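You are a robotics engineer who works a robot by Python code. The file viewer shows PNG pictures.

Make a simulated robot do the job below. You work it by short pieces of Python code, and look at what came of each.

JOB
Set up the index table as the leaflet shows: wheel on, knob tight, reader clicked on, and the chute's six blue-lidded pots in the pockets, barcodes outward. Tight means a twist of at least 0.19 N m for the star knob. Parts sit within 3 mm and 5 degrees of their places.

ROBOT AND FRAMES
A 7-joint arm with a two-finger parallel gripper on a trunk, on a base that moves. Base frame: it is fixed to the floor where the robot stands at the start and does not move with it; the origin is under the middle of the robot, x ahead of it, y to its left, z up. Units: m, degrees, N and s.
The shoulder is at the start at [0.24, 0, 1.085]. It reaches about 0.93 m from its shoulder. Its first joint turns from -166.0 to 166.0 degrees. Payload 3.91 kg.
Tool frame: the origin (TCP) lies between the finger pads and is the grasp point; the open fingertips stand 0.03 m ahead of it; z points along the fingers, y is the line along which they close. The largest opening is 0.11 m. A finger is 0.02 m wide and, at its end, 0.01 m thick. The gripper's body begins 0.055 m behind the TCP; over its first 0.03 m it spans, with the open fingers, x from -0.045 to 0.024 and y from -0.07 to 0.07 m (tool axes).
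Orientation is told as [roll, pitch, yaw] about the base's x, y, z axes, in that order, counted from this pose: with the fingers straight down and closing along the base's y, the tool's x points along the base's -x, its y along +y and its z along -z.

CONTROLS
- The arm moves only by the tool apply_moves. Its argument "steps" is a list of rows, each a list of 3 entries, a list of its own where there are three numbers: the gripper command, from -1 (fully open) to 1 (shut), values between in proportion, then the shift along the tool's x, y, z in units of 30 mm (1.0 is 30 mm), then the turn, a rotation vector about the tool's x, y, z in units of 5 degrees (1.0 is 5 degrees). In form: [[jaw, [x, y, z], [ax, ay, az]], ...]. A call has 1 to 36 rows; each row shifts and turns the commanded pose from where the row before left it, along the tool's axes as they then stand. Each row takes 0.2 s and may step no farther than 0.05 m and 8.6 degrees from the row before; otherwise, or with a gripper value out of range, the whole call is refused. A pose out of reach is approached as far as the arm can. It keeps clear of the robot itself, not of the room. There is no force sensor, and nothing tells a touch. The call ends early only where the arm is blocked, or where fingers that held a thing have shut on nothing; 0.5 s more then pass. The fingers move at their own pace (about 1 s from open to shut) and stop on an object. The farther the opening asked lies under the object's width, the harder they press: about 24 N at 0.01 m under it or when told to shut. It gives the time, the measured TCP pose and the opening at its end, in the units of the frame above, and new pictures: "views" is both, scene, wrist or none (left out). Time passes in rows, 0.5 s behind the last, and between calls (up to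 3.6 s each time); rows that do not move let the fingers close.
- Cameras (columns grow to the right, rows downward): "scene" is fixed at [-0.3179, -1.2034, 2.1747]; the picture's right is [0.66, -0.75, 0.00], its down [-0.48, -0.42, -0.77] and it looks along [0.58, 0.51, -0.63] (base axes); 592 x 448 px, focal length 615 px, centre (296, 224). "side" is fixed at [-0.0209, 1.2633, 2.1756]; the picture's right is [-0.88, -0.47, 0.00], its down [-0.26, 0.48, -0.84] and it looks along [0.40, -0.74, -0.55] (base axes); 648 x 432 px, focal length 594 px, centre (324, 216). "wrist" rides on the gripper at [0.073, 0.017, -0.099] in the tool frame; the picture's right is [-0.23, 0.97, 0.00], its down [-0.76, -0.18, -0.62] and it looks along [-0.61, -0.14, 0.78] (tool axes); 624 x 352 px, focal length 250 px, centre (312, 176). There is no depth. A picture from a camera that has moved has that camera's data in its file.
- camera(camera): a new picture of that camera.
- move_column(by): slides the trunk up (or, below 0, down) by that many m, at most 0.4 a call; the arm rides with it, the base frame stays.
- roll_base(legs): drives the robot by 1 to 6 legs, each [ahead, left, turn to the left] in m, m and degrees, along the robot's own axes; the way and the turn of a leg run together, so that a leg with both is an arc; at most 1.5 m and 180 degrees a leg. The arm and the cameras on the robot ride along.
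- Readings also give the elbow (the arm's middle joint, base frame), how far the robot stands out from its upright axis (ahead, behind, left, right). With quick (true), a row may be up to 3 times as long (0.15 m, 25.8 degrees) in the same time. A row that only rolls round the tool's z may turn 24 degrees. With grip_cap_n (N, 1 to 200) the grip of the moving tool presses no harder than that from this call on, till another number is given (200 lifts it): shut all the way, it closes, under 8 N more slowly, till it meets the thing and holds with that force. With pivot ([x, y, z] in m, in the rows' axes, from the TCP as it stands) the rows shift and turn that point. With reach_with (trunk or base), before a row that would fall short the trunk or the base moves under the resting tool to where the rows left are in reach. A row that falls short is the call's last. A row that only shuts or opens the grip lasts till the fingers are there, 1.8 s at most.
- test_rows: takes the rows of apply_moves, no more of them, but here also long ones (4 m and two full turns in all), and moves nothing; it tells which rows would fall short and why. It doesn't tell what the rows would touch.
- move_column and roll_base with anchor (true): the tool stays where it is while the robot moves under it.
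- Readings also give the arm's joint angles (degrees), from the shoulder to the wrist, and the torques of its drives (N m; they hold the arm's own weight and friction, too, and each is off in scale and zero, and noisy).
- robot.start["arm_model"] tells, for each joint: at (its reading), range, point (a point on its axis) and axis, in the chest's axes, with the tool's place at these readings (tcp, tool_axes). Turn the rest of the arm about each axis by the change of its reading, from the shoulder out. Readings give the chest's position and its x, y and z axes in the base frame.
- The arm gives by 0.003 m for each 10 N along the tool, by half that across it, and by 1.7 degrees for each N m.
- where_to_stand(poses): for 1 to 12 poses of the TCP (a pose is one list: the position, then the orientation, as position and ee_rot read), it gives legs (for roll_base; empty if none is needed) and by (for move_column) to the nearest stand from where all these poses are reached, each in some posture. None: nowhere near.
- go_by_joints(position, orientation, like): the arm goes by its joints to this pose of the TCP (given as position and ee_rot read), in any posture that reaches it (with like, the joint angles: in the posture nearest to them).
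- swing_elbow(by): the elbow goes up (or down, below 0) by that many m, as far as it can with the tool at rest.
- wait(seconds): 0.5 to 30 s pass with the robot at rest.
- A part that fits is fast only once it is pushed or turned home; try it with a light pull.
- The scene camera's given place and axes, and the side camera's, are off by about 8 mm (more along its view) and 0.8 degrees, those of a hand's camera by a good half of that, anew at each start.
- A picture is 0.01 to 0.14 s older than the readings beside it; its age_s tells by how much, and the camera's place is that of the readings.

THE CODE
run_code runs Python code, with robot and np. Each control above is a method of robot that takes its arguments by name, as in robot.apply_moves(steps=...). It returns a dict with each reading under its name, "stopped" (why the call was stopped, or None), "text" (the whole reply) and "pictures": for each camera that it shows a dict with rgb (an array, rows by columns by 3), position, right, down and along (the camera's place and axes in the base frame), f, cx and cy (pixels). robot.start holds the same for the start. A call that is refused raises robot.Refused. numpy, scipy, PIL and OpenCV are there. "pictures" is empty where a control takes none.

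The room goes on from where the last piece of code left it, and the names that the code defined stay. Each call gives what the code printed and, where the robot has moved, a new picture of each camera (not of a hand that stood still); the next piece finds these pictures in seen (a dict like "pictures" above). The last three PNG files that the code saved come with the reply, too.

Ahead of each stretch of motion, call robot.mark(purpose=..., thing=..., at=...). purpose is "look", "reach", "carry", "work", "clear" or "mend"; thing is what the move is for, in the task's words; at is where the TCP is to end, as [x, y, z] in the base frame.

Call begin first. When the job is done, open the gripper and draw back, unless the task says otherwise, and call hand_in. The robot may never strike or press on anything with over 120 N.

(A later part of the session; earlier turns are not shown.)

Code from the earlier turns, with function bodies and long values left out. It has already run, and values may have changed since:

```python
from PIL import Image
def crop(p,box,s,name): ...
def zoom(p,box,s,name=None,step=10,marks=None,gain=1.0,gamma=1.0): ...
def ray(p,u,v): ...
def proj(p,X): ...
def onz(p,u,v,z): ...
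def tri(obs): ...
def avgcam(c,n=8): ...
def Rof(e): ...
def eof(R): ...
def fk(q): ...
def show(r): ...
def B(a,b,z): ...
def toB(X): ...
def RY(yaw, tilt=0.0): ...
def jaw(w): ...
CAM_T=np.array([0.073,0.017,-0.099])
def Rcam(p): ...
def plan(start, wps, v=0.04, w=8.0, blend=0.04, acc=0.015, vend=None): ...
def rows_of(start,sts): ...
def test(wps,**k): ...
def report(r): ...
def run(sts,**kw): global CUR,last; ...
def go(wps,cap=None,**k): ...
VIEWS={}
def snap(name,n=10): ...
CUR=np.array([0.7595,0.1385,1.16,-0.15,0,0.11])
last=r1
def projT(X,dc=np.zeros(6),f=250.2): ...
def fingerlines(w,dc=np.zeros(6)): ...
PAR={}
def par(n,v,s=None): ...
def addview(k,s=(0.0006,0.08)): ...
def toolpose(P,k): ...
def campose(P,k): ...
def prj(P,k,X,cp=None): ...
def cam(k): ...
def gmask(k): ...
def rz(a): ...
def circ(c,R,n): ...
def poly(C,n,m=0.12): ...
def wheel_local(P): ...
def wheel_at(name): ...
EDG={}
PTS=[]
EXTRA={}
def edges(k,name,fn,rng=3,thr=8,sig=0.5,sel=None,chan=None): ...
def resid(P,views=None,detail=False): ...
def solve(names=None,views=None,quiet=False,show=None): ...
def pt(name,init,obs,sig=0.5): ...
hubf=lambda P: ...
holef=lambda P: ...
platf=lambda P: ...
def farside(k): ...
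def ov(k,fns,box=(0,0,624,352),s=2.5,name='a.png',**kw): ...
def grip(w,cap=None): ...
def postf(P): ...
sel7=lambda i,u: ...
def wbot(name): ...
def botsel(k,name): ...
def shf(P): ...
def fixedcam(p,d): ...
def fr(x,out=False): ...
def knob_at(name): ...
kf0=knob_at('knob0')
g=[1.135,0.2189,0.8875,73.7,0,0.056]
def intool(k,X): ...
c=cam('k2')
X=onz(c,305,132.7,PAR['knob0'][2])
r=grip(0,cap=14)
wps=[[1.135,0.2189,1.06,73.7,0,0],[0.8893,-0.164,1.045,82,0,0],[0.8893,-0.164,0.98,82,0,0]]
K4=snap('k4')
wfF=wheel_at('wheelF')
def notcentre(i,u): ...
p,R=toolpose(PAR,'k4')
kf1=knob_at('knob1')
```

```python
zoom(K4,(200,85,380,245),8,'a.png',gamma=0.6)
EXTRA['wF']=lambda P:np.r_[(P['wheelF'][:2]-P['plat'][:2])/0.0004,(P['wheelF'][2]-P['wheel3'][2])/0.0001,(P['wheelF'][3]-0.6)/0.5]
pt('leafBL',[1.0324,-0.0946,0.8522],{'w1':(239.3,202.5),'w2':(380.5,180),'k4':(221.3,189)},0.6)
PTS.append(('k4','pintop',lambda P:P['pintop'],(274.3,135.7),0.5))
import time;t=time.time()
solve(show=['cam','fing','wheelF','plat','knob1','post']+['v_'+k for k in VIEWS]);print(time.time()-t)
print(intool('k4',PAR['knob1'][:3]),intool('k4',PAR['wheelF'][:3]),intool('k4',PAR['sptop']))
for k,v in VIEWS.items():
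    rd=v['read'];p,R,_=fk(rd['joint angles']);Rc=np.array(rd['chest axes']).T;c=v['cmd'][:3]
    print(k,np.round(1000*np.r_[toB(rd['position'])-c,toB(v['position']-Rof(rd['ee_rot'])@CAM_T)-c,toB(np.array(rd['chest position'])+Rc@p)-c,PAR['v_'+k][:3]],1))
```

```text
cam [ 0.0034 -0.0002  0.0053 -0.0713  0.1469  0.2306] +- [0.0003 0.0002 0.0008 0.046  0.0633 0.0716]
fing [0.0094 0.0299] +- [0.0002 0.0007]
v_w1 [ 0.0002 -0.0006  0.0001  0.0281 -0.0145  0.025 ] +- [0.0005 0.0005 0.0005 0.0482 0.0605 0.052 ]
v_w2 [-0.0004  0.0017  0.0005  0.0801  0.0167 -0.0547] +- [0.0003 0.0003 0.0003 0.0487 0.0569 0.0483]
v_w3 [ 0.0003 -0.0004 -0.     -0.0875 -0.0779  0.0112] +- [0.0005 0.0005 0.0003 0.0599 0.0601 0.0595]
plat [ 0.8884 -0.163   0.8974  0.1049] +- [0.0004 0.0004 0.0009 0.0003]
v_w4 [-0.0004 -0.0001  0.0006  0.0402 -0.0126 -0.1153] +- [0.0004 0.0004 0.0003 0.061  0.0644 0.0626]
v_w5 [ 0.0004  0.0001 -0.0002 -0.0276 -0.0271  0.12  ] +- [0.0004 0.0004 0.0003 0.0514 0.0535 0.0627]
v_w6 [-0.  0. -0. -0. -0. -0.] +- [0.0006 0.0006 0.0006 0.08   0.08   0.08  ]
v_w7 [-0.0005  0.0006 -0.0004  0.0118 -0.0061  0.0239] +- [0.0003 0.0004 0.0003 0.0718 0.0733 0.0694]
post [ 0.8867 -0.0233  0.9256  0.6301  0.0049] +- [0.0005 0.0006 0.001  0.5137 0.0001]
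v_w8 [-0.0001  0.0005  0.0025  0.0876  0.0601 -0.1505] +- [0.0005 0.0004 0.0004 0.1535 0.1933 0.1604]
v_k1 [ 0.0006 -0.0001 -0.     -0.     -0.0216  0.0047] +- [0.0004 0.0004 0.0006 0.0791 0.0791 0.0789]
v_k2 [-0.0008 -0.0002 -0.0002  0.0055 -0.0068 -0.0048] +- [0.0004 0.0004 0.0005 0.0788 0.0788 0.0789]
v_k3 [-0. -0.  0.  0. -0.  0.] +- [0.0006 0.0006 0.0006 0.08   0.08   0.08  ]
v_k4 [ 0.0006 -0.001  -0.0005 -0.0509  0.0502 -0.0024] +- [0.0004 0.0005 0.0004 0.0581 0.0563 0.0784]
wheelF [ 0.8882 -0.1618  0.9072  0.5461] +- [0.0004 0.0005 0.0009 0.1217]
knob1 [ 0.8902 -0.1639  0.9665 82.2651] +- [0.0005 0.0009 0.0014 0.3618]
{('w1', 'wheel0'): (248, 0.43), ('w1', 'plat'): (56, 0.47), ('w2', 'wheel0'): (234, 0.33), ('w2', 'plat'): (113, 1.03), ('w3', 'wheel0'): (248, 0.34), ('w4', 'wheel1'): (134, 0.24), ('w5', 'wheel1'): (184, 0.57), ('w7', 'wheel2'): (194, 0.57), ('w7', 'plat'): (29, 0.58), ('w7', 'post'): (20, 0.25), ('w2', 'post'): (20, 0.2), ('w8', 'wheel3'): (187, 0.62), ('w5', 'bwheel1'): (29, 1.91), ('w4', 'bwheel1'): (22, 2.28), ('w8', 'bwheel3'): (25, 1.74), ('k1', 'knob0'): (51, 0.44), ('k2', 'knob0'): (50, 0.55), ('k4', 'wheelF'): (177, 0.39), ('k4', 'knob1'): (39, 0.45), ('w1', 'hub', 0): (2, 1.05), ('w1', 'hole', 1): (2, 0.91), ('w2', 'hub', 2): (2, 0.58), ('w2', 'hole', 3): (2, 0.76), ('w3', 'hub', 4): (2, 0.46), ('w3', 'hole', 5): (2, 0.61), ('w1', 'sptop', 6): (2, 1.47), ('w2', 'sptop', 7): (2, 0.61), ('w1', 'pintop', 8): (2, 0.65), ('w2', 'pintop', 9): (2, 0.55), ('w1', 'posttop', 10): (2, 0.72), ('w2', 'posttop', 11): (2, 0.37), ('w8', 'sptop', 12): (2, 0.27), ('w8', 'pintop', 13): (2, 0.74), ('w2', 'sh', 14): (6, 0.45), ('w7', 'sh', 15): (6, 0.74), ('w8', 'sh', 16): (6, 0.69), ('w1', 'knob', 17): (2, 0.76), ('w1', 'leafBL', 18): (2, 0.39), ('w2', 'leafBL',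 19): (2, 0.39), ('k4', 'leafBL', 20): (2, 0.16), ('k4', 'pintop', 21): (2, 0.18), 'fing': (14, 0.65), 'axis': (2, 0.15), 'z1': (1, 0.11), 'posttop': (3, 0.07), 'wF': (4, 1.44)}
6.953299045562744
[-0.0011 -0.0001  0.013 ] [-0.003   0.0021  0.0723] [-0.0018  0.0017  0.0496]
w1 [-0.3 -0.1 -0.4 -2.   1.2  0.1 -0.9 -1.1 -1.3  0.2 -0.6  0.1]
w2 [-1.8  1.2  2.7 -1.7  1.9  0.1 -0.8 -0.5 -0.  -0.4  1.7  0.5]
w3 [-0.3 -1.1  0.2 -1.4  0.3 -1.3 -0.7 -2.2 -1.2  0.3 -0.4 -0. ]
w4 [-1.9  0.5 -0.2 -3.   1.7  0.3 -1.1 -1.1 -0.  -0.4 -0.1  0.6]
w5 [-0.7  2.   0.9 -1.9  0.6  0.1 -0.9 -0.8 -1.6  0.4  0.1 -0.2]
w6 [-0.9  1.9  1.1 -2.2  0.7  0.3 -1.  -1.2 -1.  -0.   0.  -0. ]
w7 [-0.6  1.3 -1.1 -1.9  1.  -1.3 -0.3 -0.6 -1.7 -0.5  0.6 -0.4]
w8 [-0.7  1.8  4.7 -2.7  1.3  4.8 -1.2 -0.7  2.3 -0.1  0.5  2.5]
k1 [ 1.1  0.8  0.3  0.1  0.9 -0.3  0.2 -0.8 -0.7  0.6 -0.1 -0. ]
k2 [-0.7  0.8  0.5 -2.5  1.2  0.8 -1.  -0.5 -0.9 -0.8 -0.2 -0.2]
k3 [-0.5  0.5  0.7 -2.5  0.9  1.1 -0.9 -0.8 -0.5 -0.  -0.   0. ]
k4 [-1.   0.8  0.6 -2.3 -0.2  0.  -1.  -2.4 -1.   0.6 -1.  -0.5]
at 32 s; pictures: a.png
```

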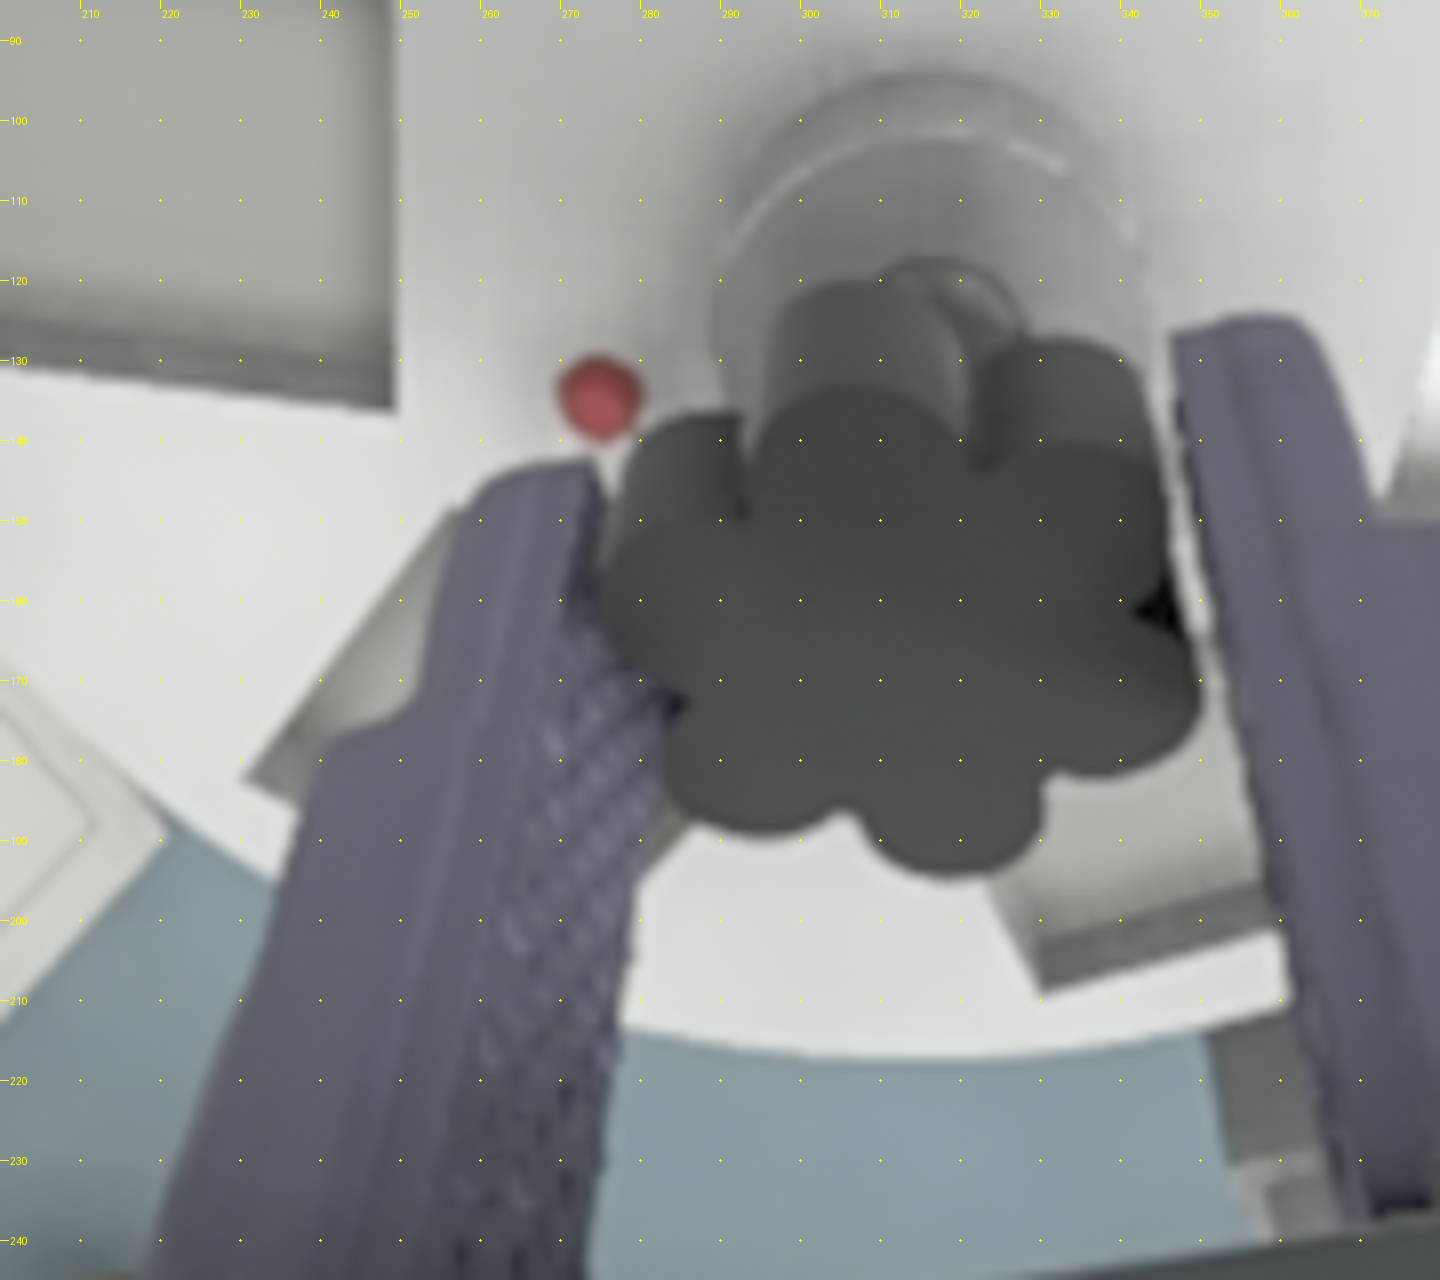

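```python
def locate(k,w='wheelF',sel=notcentre,knob=True,quiet=True):
    addview(k,(0.003,0.3));fn=wheel_at(w)
    for rng in(6,3,1.5):
        edges(k,w,fn,rng=rng,sel=sel);solve(['v_'+k],views=[k],quiet=True)
    rr=resid(PAR,[k],True)[(k,w)]
    print(k,'hand-cmd',np.round(PAR['v_'+k][:3]*1000,1),np.round(PAR['v_'+k][3:],2),'wheel in tool',np.round(1000*intool(k,PAR[w][:3]),1),'n',len(rr),'rms',np.sqrt((rr**2).mean()).round(2))
def knobfit(k,ang0=None,t0=(-0.001,0,0.013)):
    p,R=toolpose(PAR,k);n='knob_'+k;best=None
    for a in ([ang0] if ang0 is not None else VIEWS[k]['cmd'][3]+np.arange(0,60,10)):
        par(n,[*(p+R@np.array(t0)),a]);fn=knob_at(n)
        for rng in(3,2,1.2):
            edges(k,n,fn,rng=rng,thr=2);solve([n],views=[k],quiet=True)
        rr=resid(PAR,[k],True)[(k,n)];sc=np.sum(np.abs(rr)<1)
        if best is None or sc>best[0]: best=(sc,PAR[n].copy(),np.sqrt((rr**2).mean()))
    PAR[n]=best[1];EDG.pop((k,n))
    print(' knob',PAR[n],'in tool',np.round(1000*intool(k,PAR[n][:3]),1),'angle to tool',round((PAR[n][3]-VIEWS[k]['cmd'][3]-PAR['v_'+k][5]+30)%60-30,1),'above wheel',round(1000*(PAR[n][2]-PAR['wheelF'][2]),1),best[0],best[2].round(2))
    X=fn(PAR)[0];PAR.pop(n);return X
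robot.mark(purpose='carry',thing='star knob',at=list(B(0.8875,-0.1622,0.966)))
go([[0.8875,-0.1622,0.975,82,0,0],[0.8875,-0.1622,0.966,82,0,0]],v=0.005,blend=0.002,acc=0.004,vend=0.003,cap=200)
K5=snap('k5');locate('k5');X=knobfit('k5',82)
ov('k5',[wfF,X],box=(130,0,500,250),s=4,gamma=0.7,step=20)
```

```text
t 32.6 stopped None cmd [ 0.8875 -0.1622  0.966  82.      0.      0.    ] 
 read-cmd mm [-0.6  0.3  1.5] rot [ 0.03  0.2  -0.1 ] open 0.0396
 q [-42.1, 108.8, 86.8, 119.7, -108.1, -83.5, -159.1] tau [0.98, 11.34, -8.63, -5.62, 0.35, 0.37, 0.27] elbow [0.7769 0.1796 1.2024] chest z 1.0834
k5 hand-cmd [ 0.5 -1.1  1.7] [-0.04  0.17  0.04] wheel in tool [-1.6 -0.2 60.6] n 168 rms 0.56
 knob [ 0.8883 -0.1622  0.9547 82.3133] in tool [-1.1 -0.2 13. ] angle to tool 0.3 above wheel 47.6 36 0.43
at 33 s; pictures: scene, wrist, side, a.png
```

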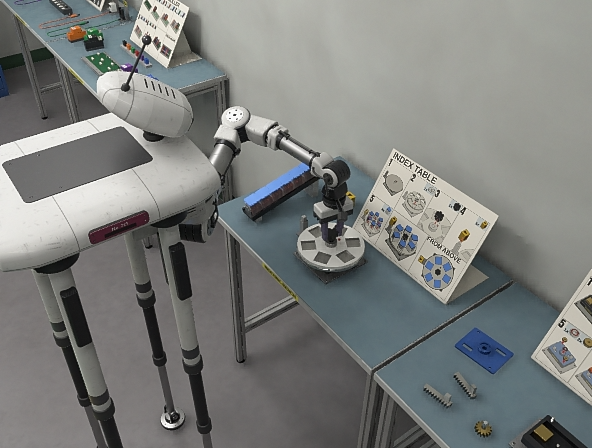

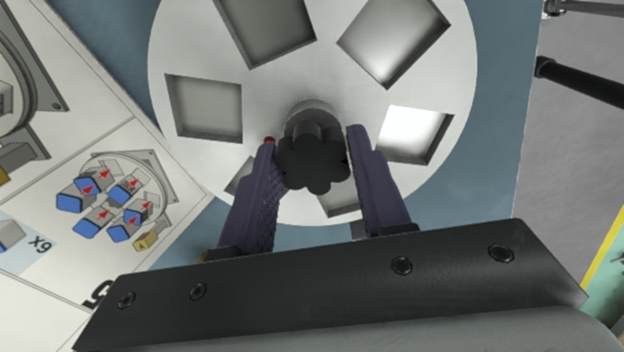

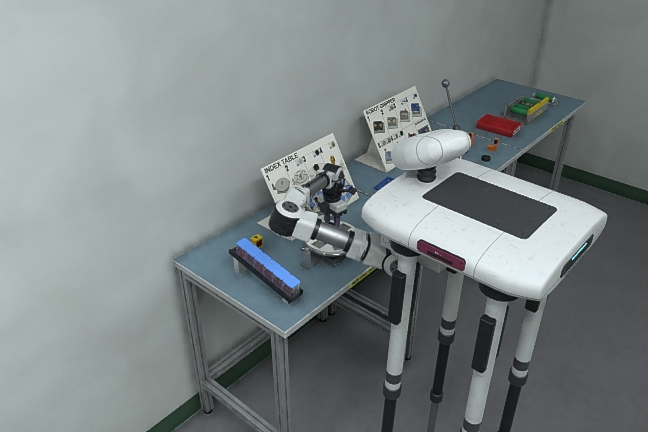

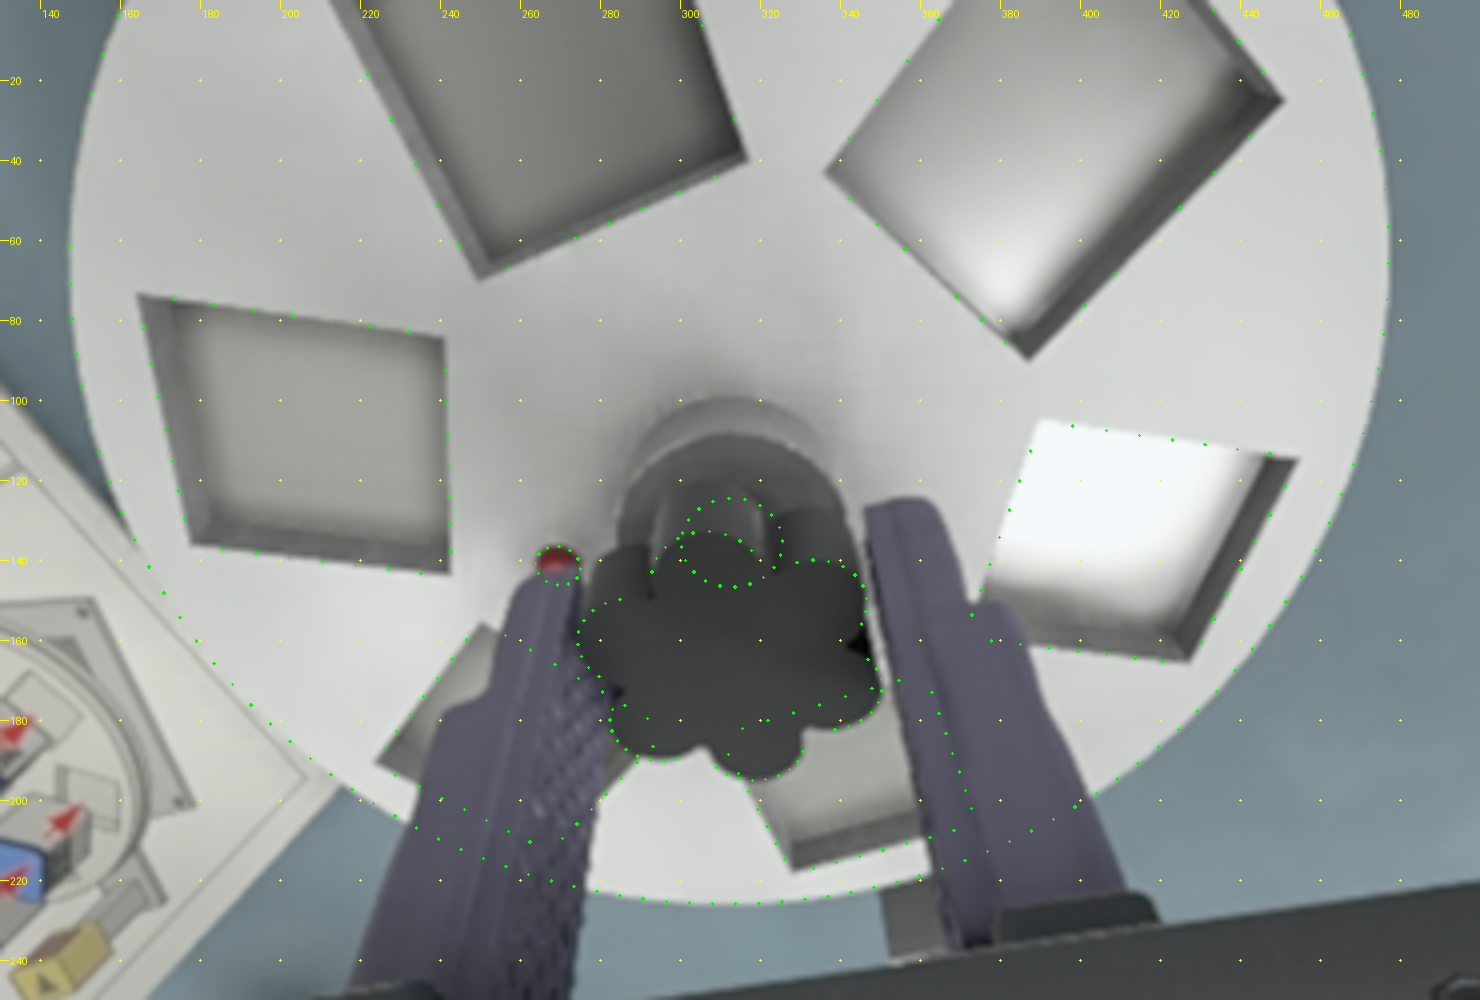

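```python
def screw(dyaw,dz=0,step=20,**kw):
    n=int(np.ceil(abs(dyaw)/step))+1
    prof=np.ones(n);prof[0]=prof[-1]=0.5;f=np.cumsum(prof)/prof.sum()
    sts=[CUR+np.array([0,0,dz*x,dyaw*x,0,0]) for x in f]
    return run(sts,**kw)
robot.mark(purpose='work',thing='star knob',at=list(B(0.8875,-0.1622,0.96)))
screw(-120,step=15)
K6=snap('k6');locate('k6');X=knobfit('k6')
ov('k6',[wfF,X],box=(130,0,500,250),s=4,gamma=0.7,step=20)
```

```text
t 34.8 stopped None cmd [  0.8875  -0.1622   0.966  -38.       0.       0.    ] 
 read-cmd mm [-0.7  0.4  1. ] rot [ 0.24 -0.18  0.  ] open 0.0396
 q [-40.9, 97.8, 80.6, 119.9, -101.3, -94.3, -42.2] tau [0.47, 11.46, -9.21, -4.13, 0.29, 0.18, 0.27] elbow [0.7914 0.1834 1.1356] chest z 1.0827
k6 hand-cmd [-0.5  0.8 -0.4] [ 0.09 -0.15  0.51] wheel in tool [-1.2  0.3 58.5] n 165 rms 0.34
 knob [  0.8877  -0.1621   0.9528 -37.5179] in tool [-0.9 -0.1 12.8] angle to tool -0.0 above wheel 45.7 37 0.39
at 35 s; pictures: scene, wrist, side, a.png
```

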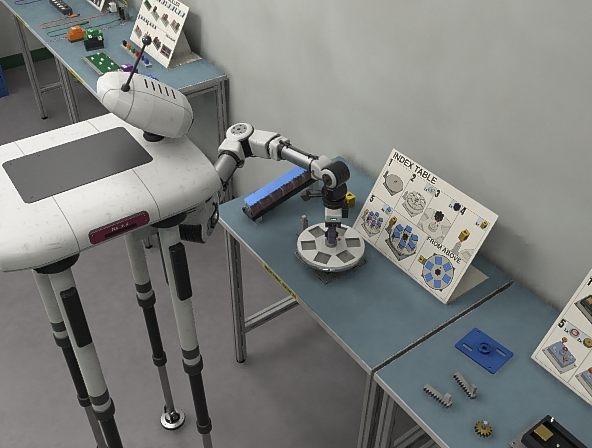

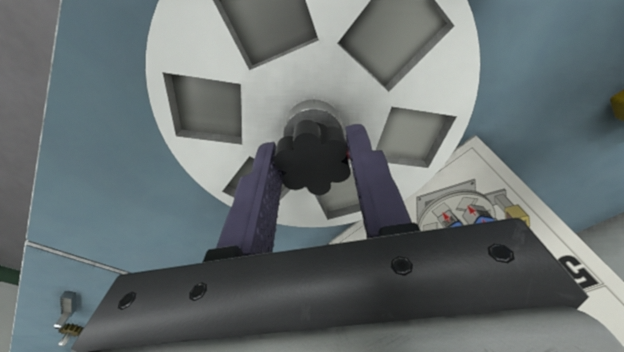

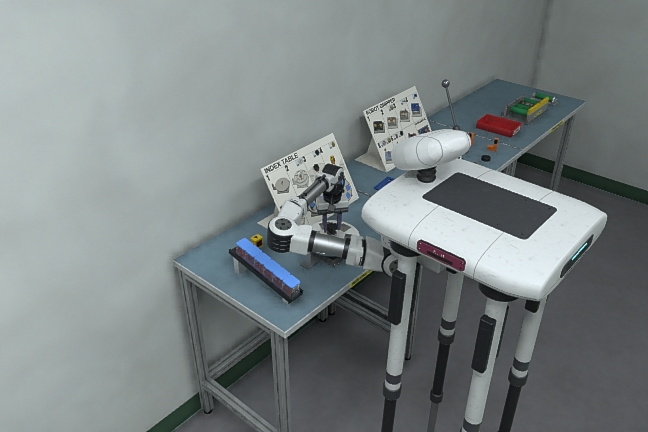

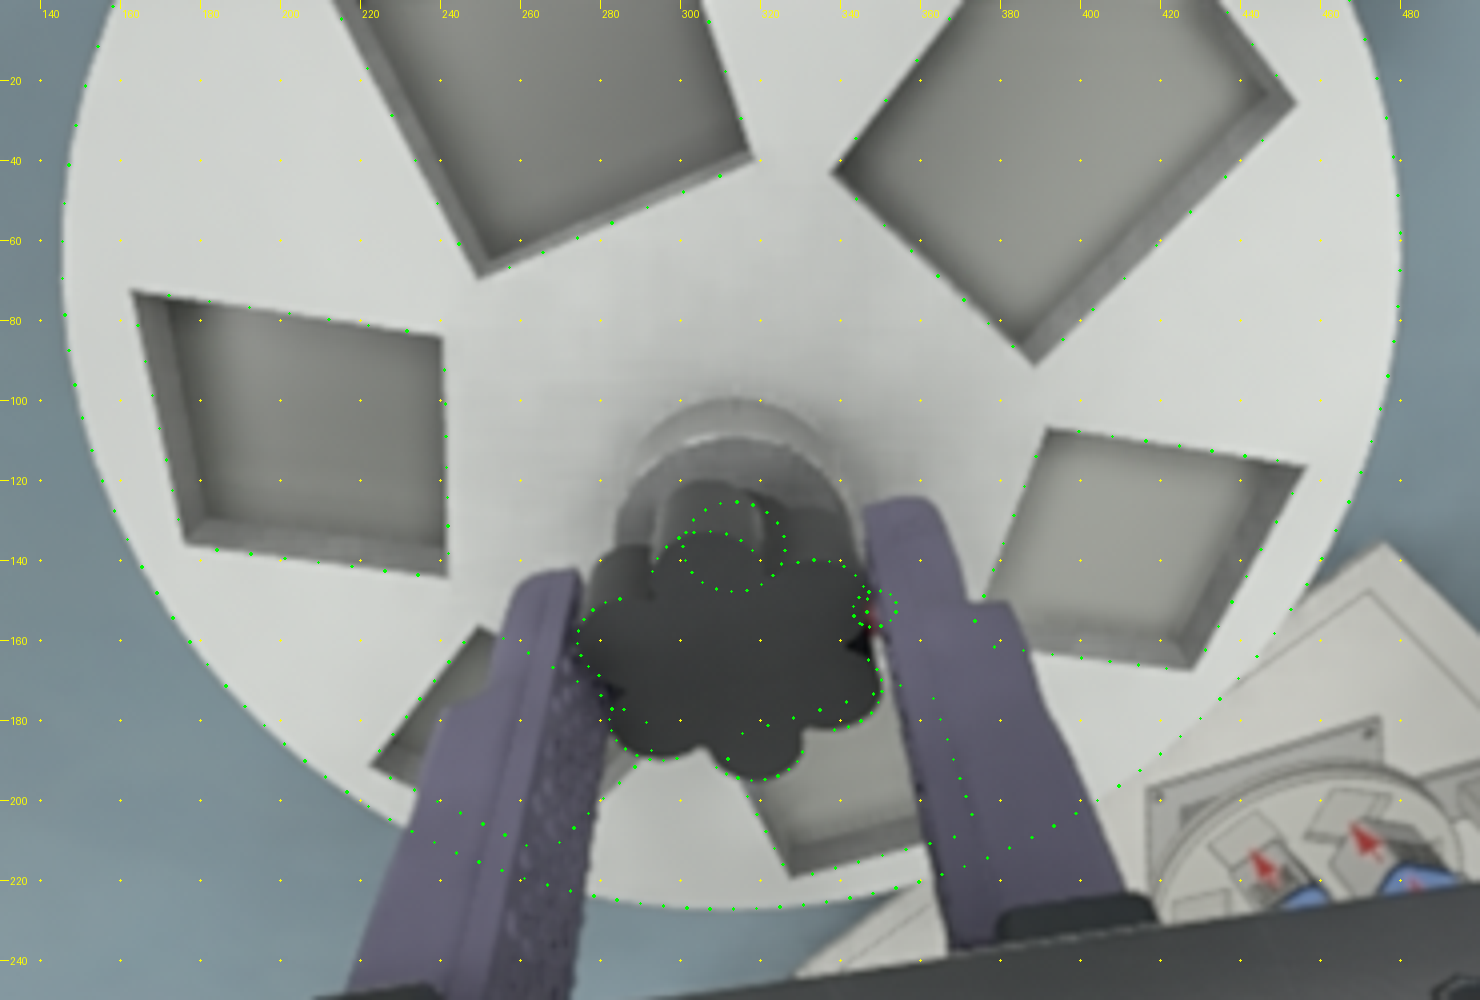

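```python
def tau7(n=1): return last['joint torques'][6]
screw(-195,dz=-0.0038,step=17,quick=True)
K7=snap('k7');locate('k7');X=knobfit('k7')
ov('k7',[wfF,X],box=(130,0,500,250),s=4,gamma=0.7,step=20)
print(last['text'])
```

```text
t 37.8 stopped None cmd [   0.8875   -0.1622    0.9622 -233.        0.        0.    ] 
 read-cmd mm [-0.4 -1.3  4.2] rot [-0.14  0.02 -0.2 ] open 0.0396
 q [-39.9, 92.2, 77.8, 119.8, -98.2, -99.4, 152.3] tau [-0.5, 10.39, -6.18, -2.81, 0.46, 0.05, 0.21] elbow [0.7976 0.1825 1.1051] chest z 1.0854
k7 hand-cmd [ 0.9 -0.8  2.7] [-0.09  0.02  1.17] wheel in tool [-1.1 -0.6 57.8] n 158 rms 0.34
 knob [   0.8882   -0.1624    0.9526 -231.2346] in tool [-0.6 -0.1 12.3] angle to tool 0.6 above wheel 45.4 39 0.6
time: 37.8
position: [0.8288, -0.356, 0.9664]
ee_rot: [0.1, 0.1, 114.0]
opening: 0.0396
joint angles: [-39.9, 92.2, 77.8, 119.8, -98.2, -99.4, 152.3]
joint torques: [-0.5, 10.39, -6.18, -2.81, 0.46, 0.05, 0.21]
elbow: [0.8182, 0.0013, 1.1051]
joints allow a turn about the tool's z of: [20.0, -330.0]
trunk travel left (down, up): [-0.6, 0.083]
robot x, y, heading: [0.2504, -0.0786, -12.9]
stands out: [0.688, 0.34, 0.34, 0.34]
chest position: [0.3836, -0.1079, 1.0854]
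chest axes: [[0.9746, -0.224, 0.0006], [0.224, 0.9746, -0.0001], [-0.0005, 0.0002, 1.0]]
at 38 s; pictures: scene, wrist, side, a.png
```

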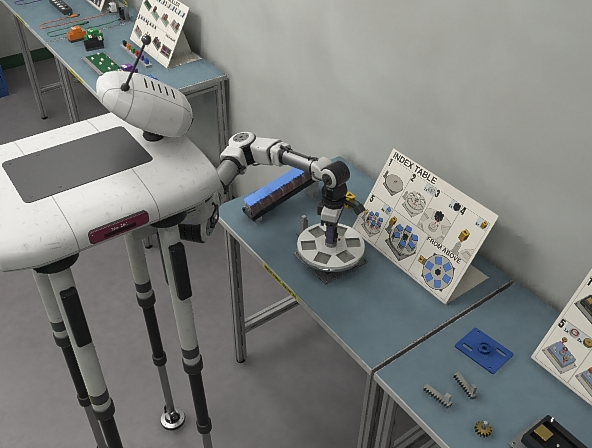

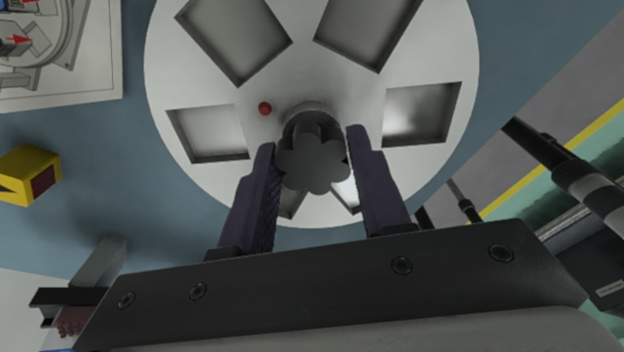

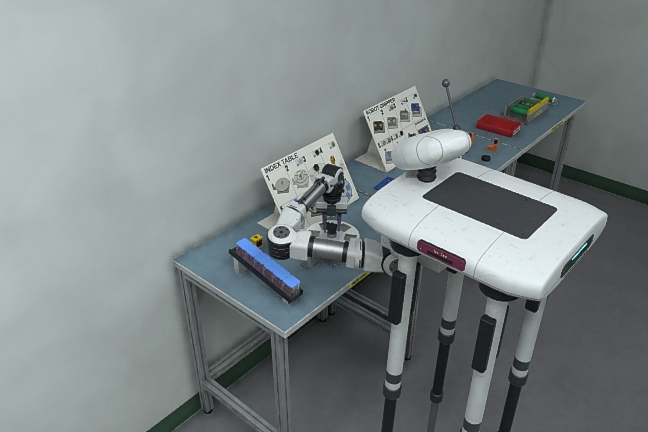

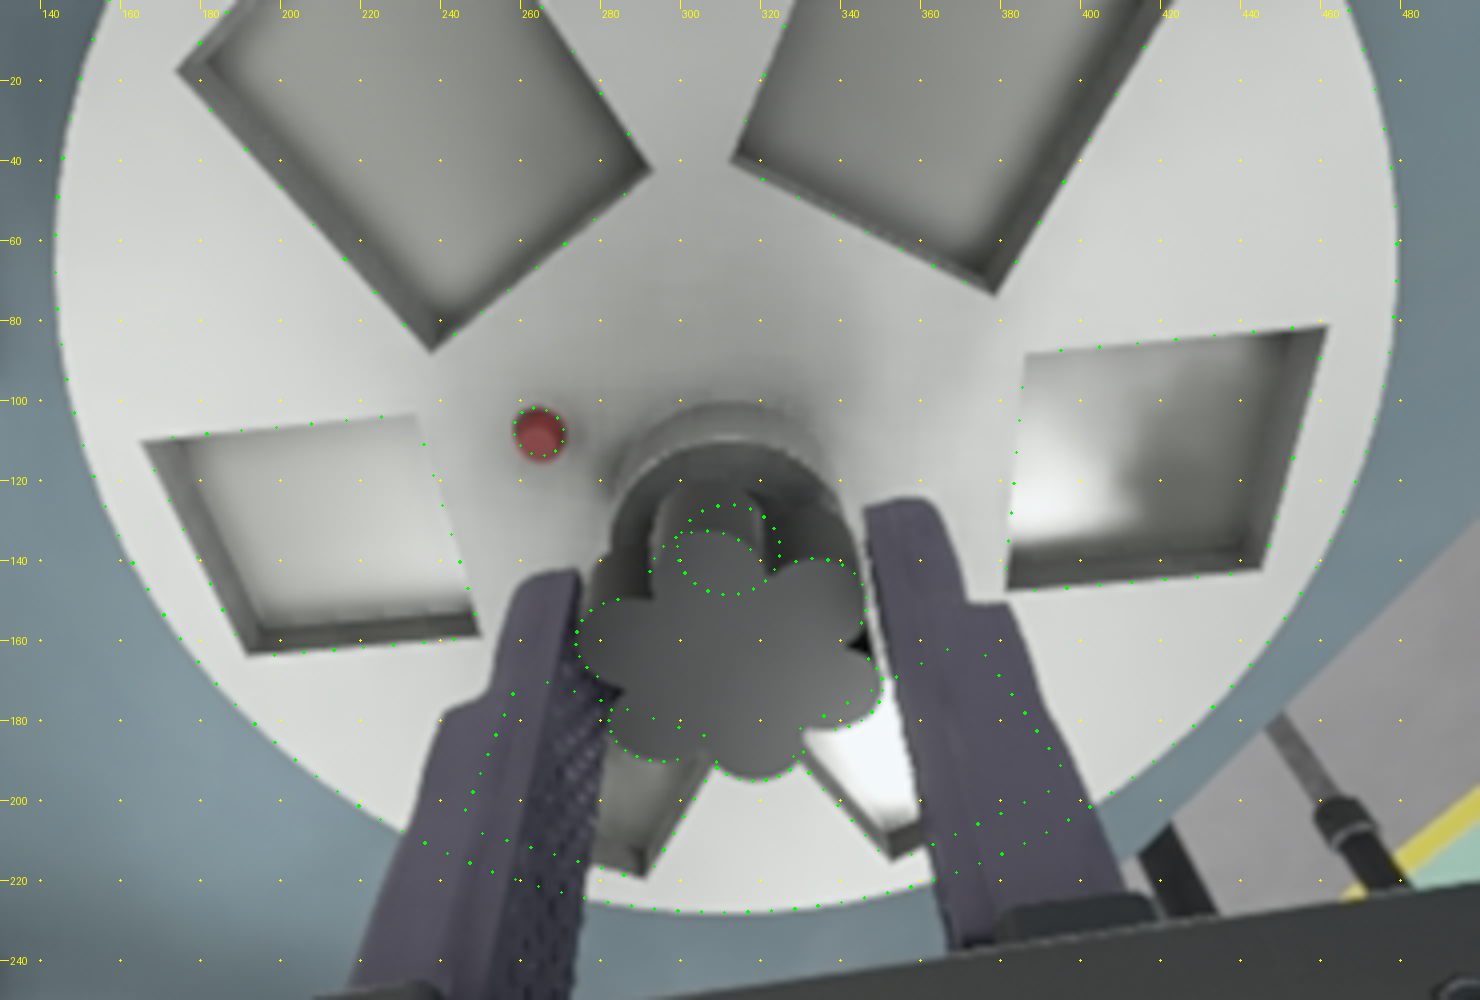

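```python
s=CUR.copy();s[2]=0.968
run([(CUR+s)/2,s])
K8=snap('k8');locate('k8');X=knobfit('k8',-232)
for k in['k4','k5','k6','k7','k8']: print(k,prj(PAR,k,PAR['leafBL']),prj(PAR,k,PAR['pintop']))
def tile(ims,cols,name):
    w=max(i.width for i in ims);h=max(i.height for i in ims);n=len(ims)
    im=Image.new('RGB',(w*cols,h*((n+cols-1)//cols)))
    for j,i in enumerate(ims): im.paste(i,(w*(j%cols),h*(j//cols)))
    im.save(name)
def around(k,X,r=15,s=12,**kw):
    u=prj(PAR,k,X);b=(int(u[0])-r,int(u[1])-r,int(u[0])+r,int(u[1])+r);return zoom(VIEWS[k],b,s,None,marks=[u],**kw)
tile([around(k,PAR[n]) for n in('leafBL','pintop') for k in['k4','k6','k7','k8']],4,'a.png')
```

```text
t 38.3 stopped None cmd [   0.8875   -0.1622    0.968  -233.        0.        0.    ] 
 read-cmd mm [-0.3 -1.3 -1.5] rot [-0.06  0.08 -0.3 ] open 0.0396
 q [-40.0, 92.2, 77.6, 119.8, -98.3, -99.5, 152.4] tau [-0.92, 13.04, -10.62, -3.75, 0.66, -0.17, 0.27] elbow [0.7996 0.1837 1.1068] chest z 1.085
k8 hand-cmd [ 1.  -0.7 -3.1] [-0.14  0.1  -0.14] wheel in tool [-1.1 -0.6 57.8] n 160 rms 0.33
 knob [   0.8881   -0.1623    0.9524 -232.7035] in tool [-0.7 -0.1 12.5] angle to tool 0.4 above wheel 45.3 38 0.52
k4 [221.2928 188.8637] [274.1743 135.7332]
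k5 [215.8269 195.2978] [268.582  143.0947]
k6 [475.9397 135.1497] [348.1289 155.9074]
k7 [122.8389  97.7423] [264.837  109.3887]
k8 [124.6377 102.0226] [264.4018 110.4181]
at 38 s; pictures: scene, wrist, side, a.png
```

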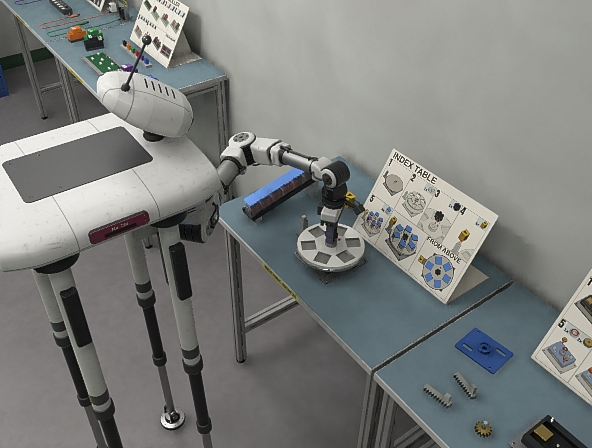

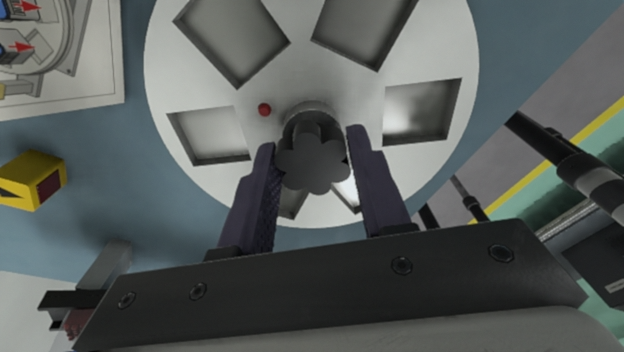

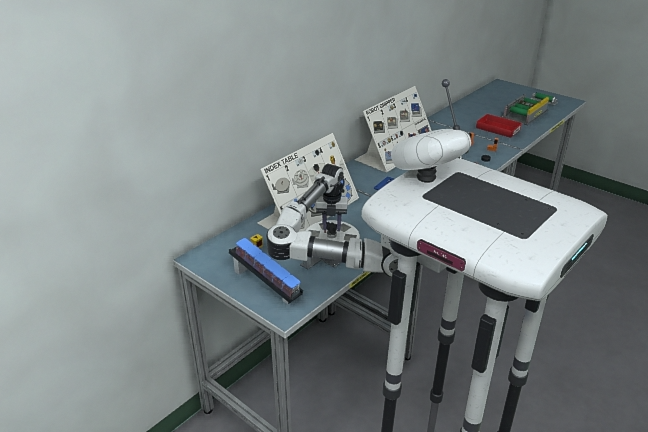

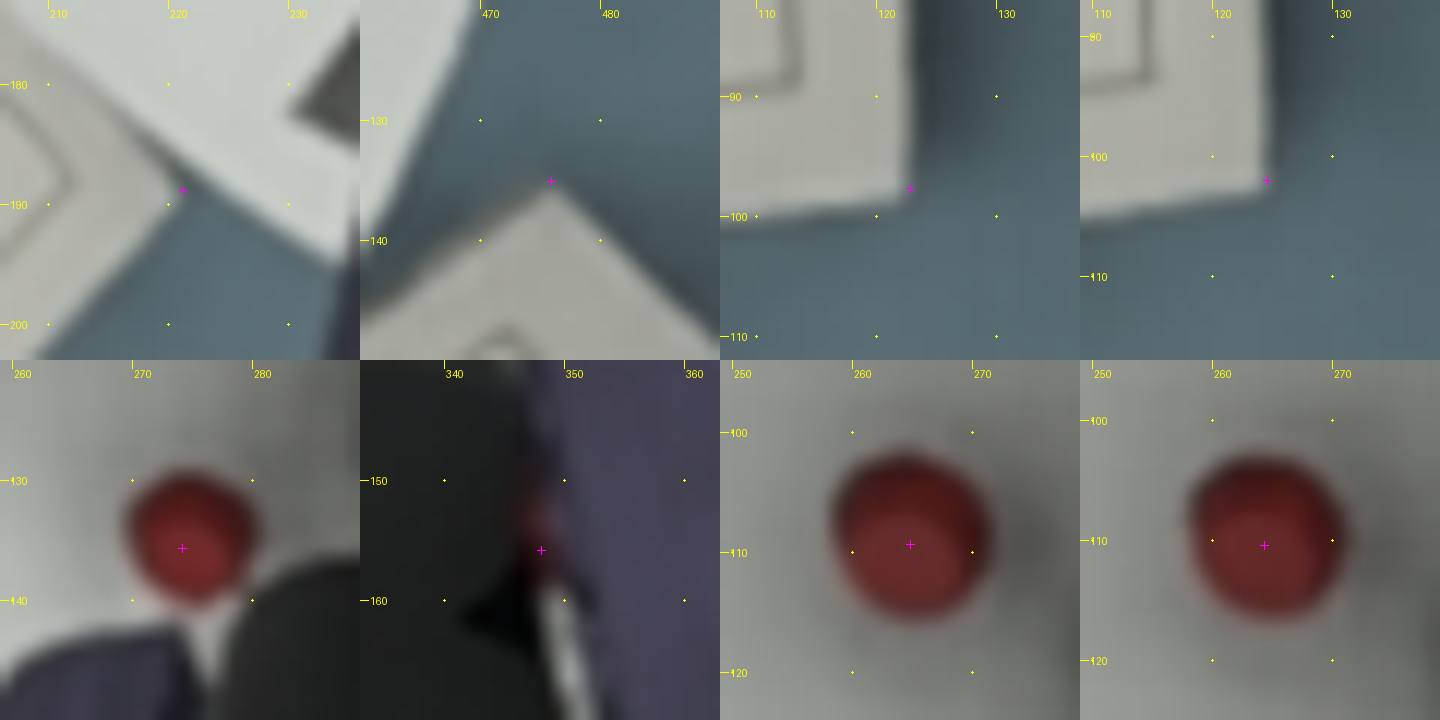

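```python
def rollsts(s0,dyaw,step):
    n=int(np.ceil(abs(dyaw)/step))+1
    prof=np.ones(n);prof[0]=0.6;prof[-1]=0.4;f=np.cumsum(prof)/prof.sum()
    return [s0+np.array([0,0,0,dyaw*x,0,0]) for x in f]
def stroke(z,back=300,fwd=300,cap=10):
    sts=[];s=CUR.copy()
    if abs(s[2]-z)>0.0015: s[2]=z;sts.append(s.copy())
    s[5]=0.054;sts.append(s.copy())
    s[2]=z;s[3]+=8;sts.append(s.copy())
    sts+=rollsts(s,back-8,23);s=sts[-1].copy();s[5]=0;sts.append(s.copy())
    sts+=rollsts(s,-fwd,19)
    return run(sts,grip_cap_n=cap)
robot.mark(purpose='work',thing='star knob',at=list(B(0.8875,-0.1622,0.9642)))
stroke(0.9642)
K9=snap('k9');locate('k9');X=knobfit('k9')
ov('k9',[wfF,X],box=(130,0,500,250),s=4,gamma=0.7,step=20)
```

```text
t 47.1 stopped None cmd [   0.8875   -0.1622    0.9642 -233.        0.        0.    ] 
 read-cmd mm [-0.6  0.3 -0.2] rot [-0.06  0.08 -0.2 ] open 0.0401
 q [-40.2, 93.6, 78.8, 119.9, -98.9, -97.9, 152.4] tau [-0.38, 12.2, -9.66, -4.37, 0.82, -0.36, 0.33] elbow [0.7957 0.1806 1.1161] chest z 1.084
k9 hand-cmd [ 1.  -0.7 -1.5] [0.07 0.07 0.68] wheel in tool [-1.  -0.5 55.5] n 159 rms 0.32
 knob [   0.8881   -0.1624    0.9515 -171.9509] in tool [-0.6 -0.1 11.2] angle to tool 0.4 above wheel 44.3 37 0.52
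at 47 s; pictures: scene, wrist, side, a.png
```

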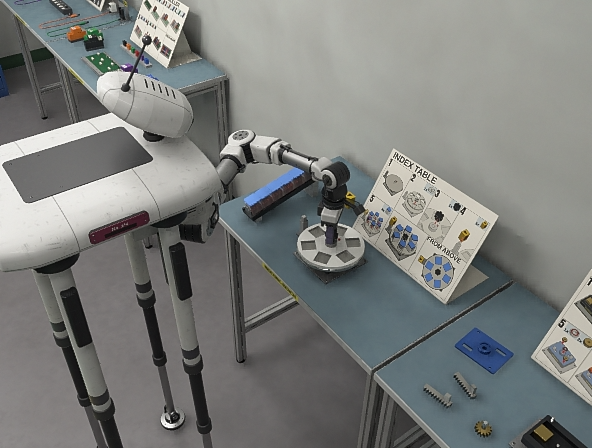

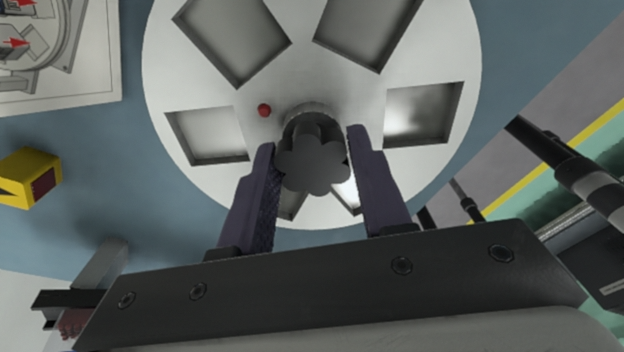

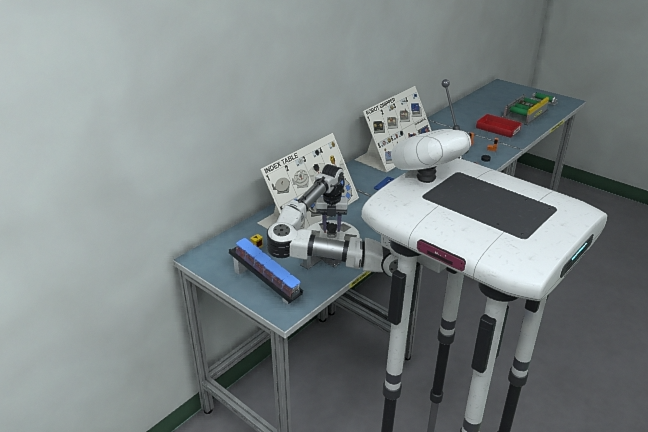

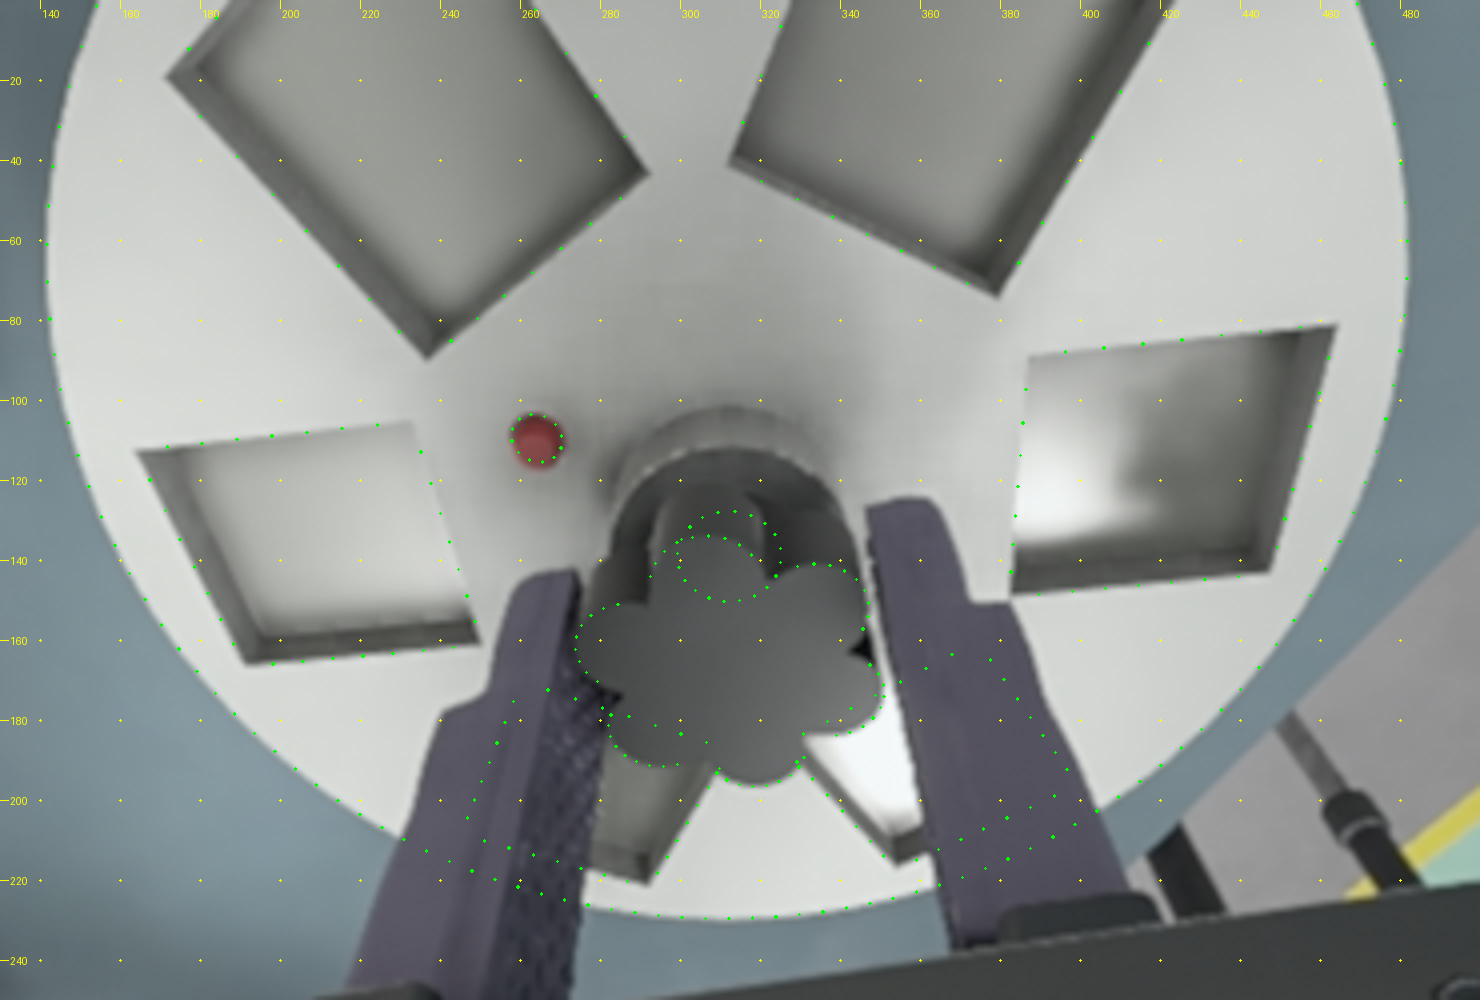

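```python
robot.mark(purpose='work',thing='star knob',at=list(B(0.8875,-0.1622,0.9635)))
stroke(0.9635)
K10=snap('k10');locate('k10');X=knobfit('k10')
ov('k10',[wfF,X],box=(130,0,500,250),s=4,gamma=0.7,step=20)
```

```text
t 55.9 stopped None cmd [   0.8875   -0.1622    0.9635 -233.        0.        0.    ] 
 read-cmd mm [-1.4  0.8 -0.8] rot [-0.14  0.02 -0.4 ] open 0.0399
 q [-40.2, 92.9, 78.5, 120.0, -98.4, -98.3, 152.6] tau [-1.11, 12.63, -10.15, -5.0, 0.78, -0.39, 0.22] elbow [0.7952 0.1856 1.1096] chest z 1.0841
k10 hand-cmd [ 1.2 -1.  -1.4] [-0.07 -0.04  0.76] wheel in tool [-1.4 -0.5 55. ] n 160 rms 0.32
 knob [   0.8885   -0.1627    0.9509 -232.2893] in tool [-0.6 -0.2 11.3] angle to tool -0.0 above wheel 43.7 35 0.7
at 56 s; pictures: scene, wrist, side, a.png
```

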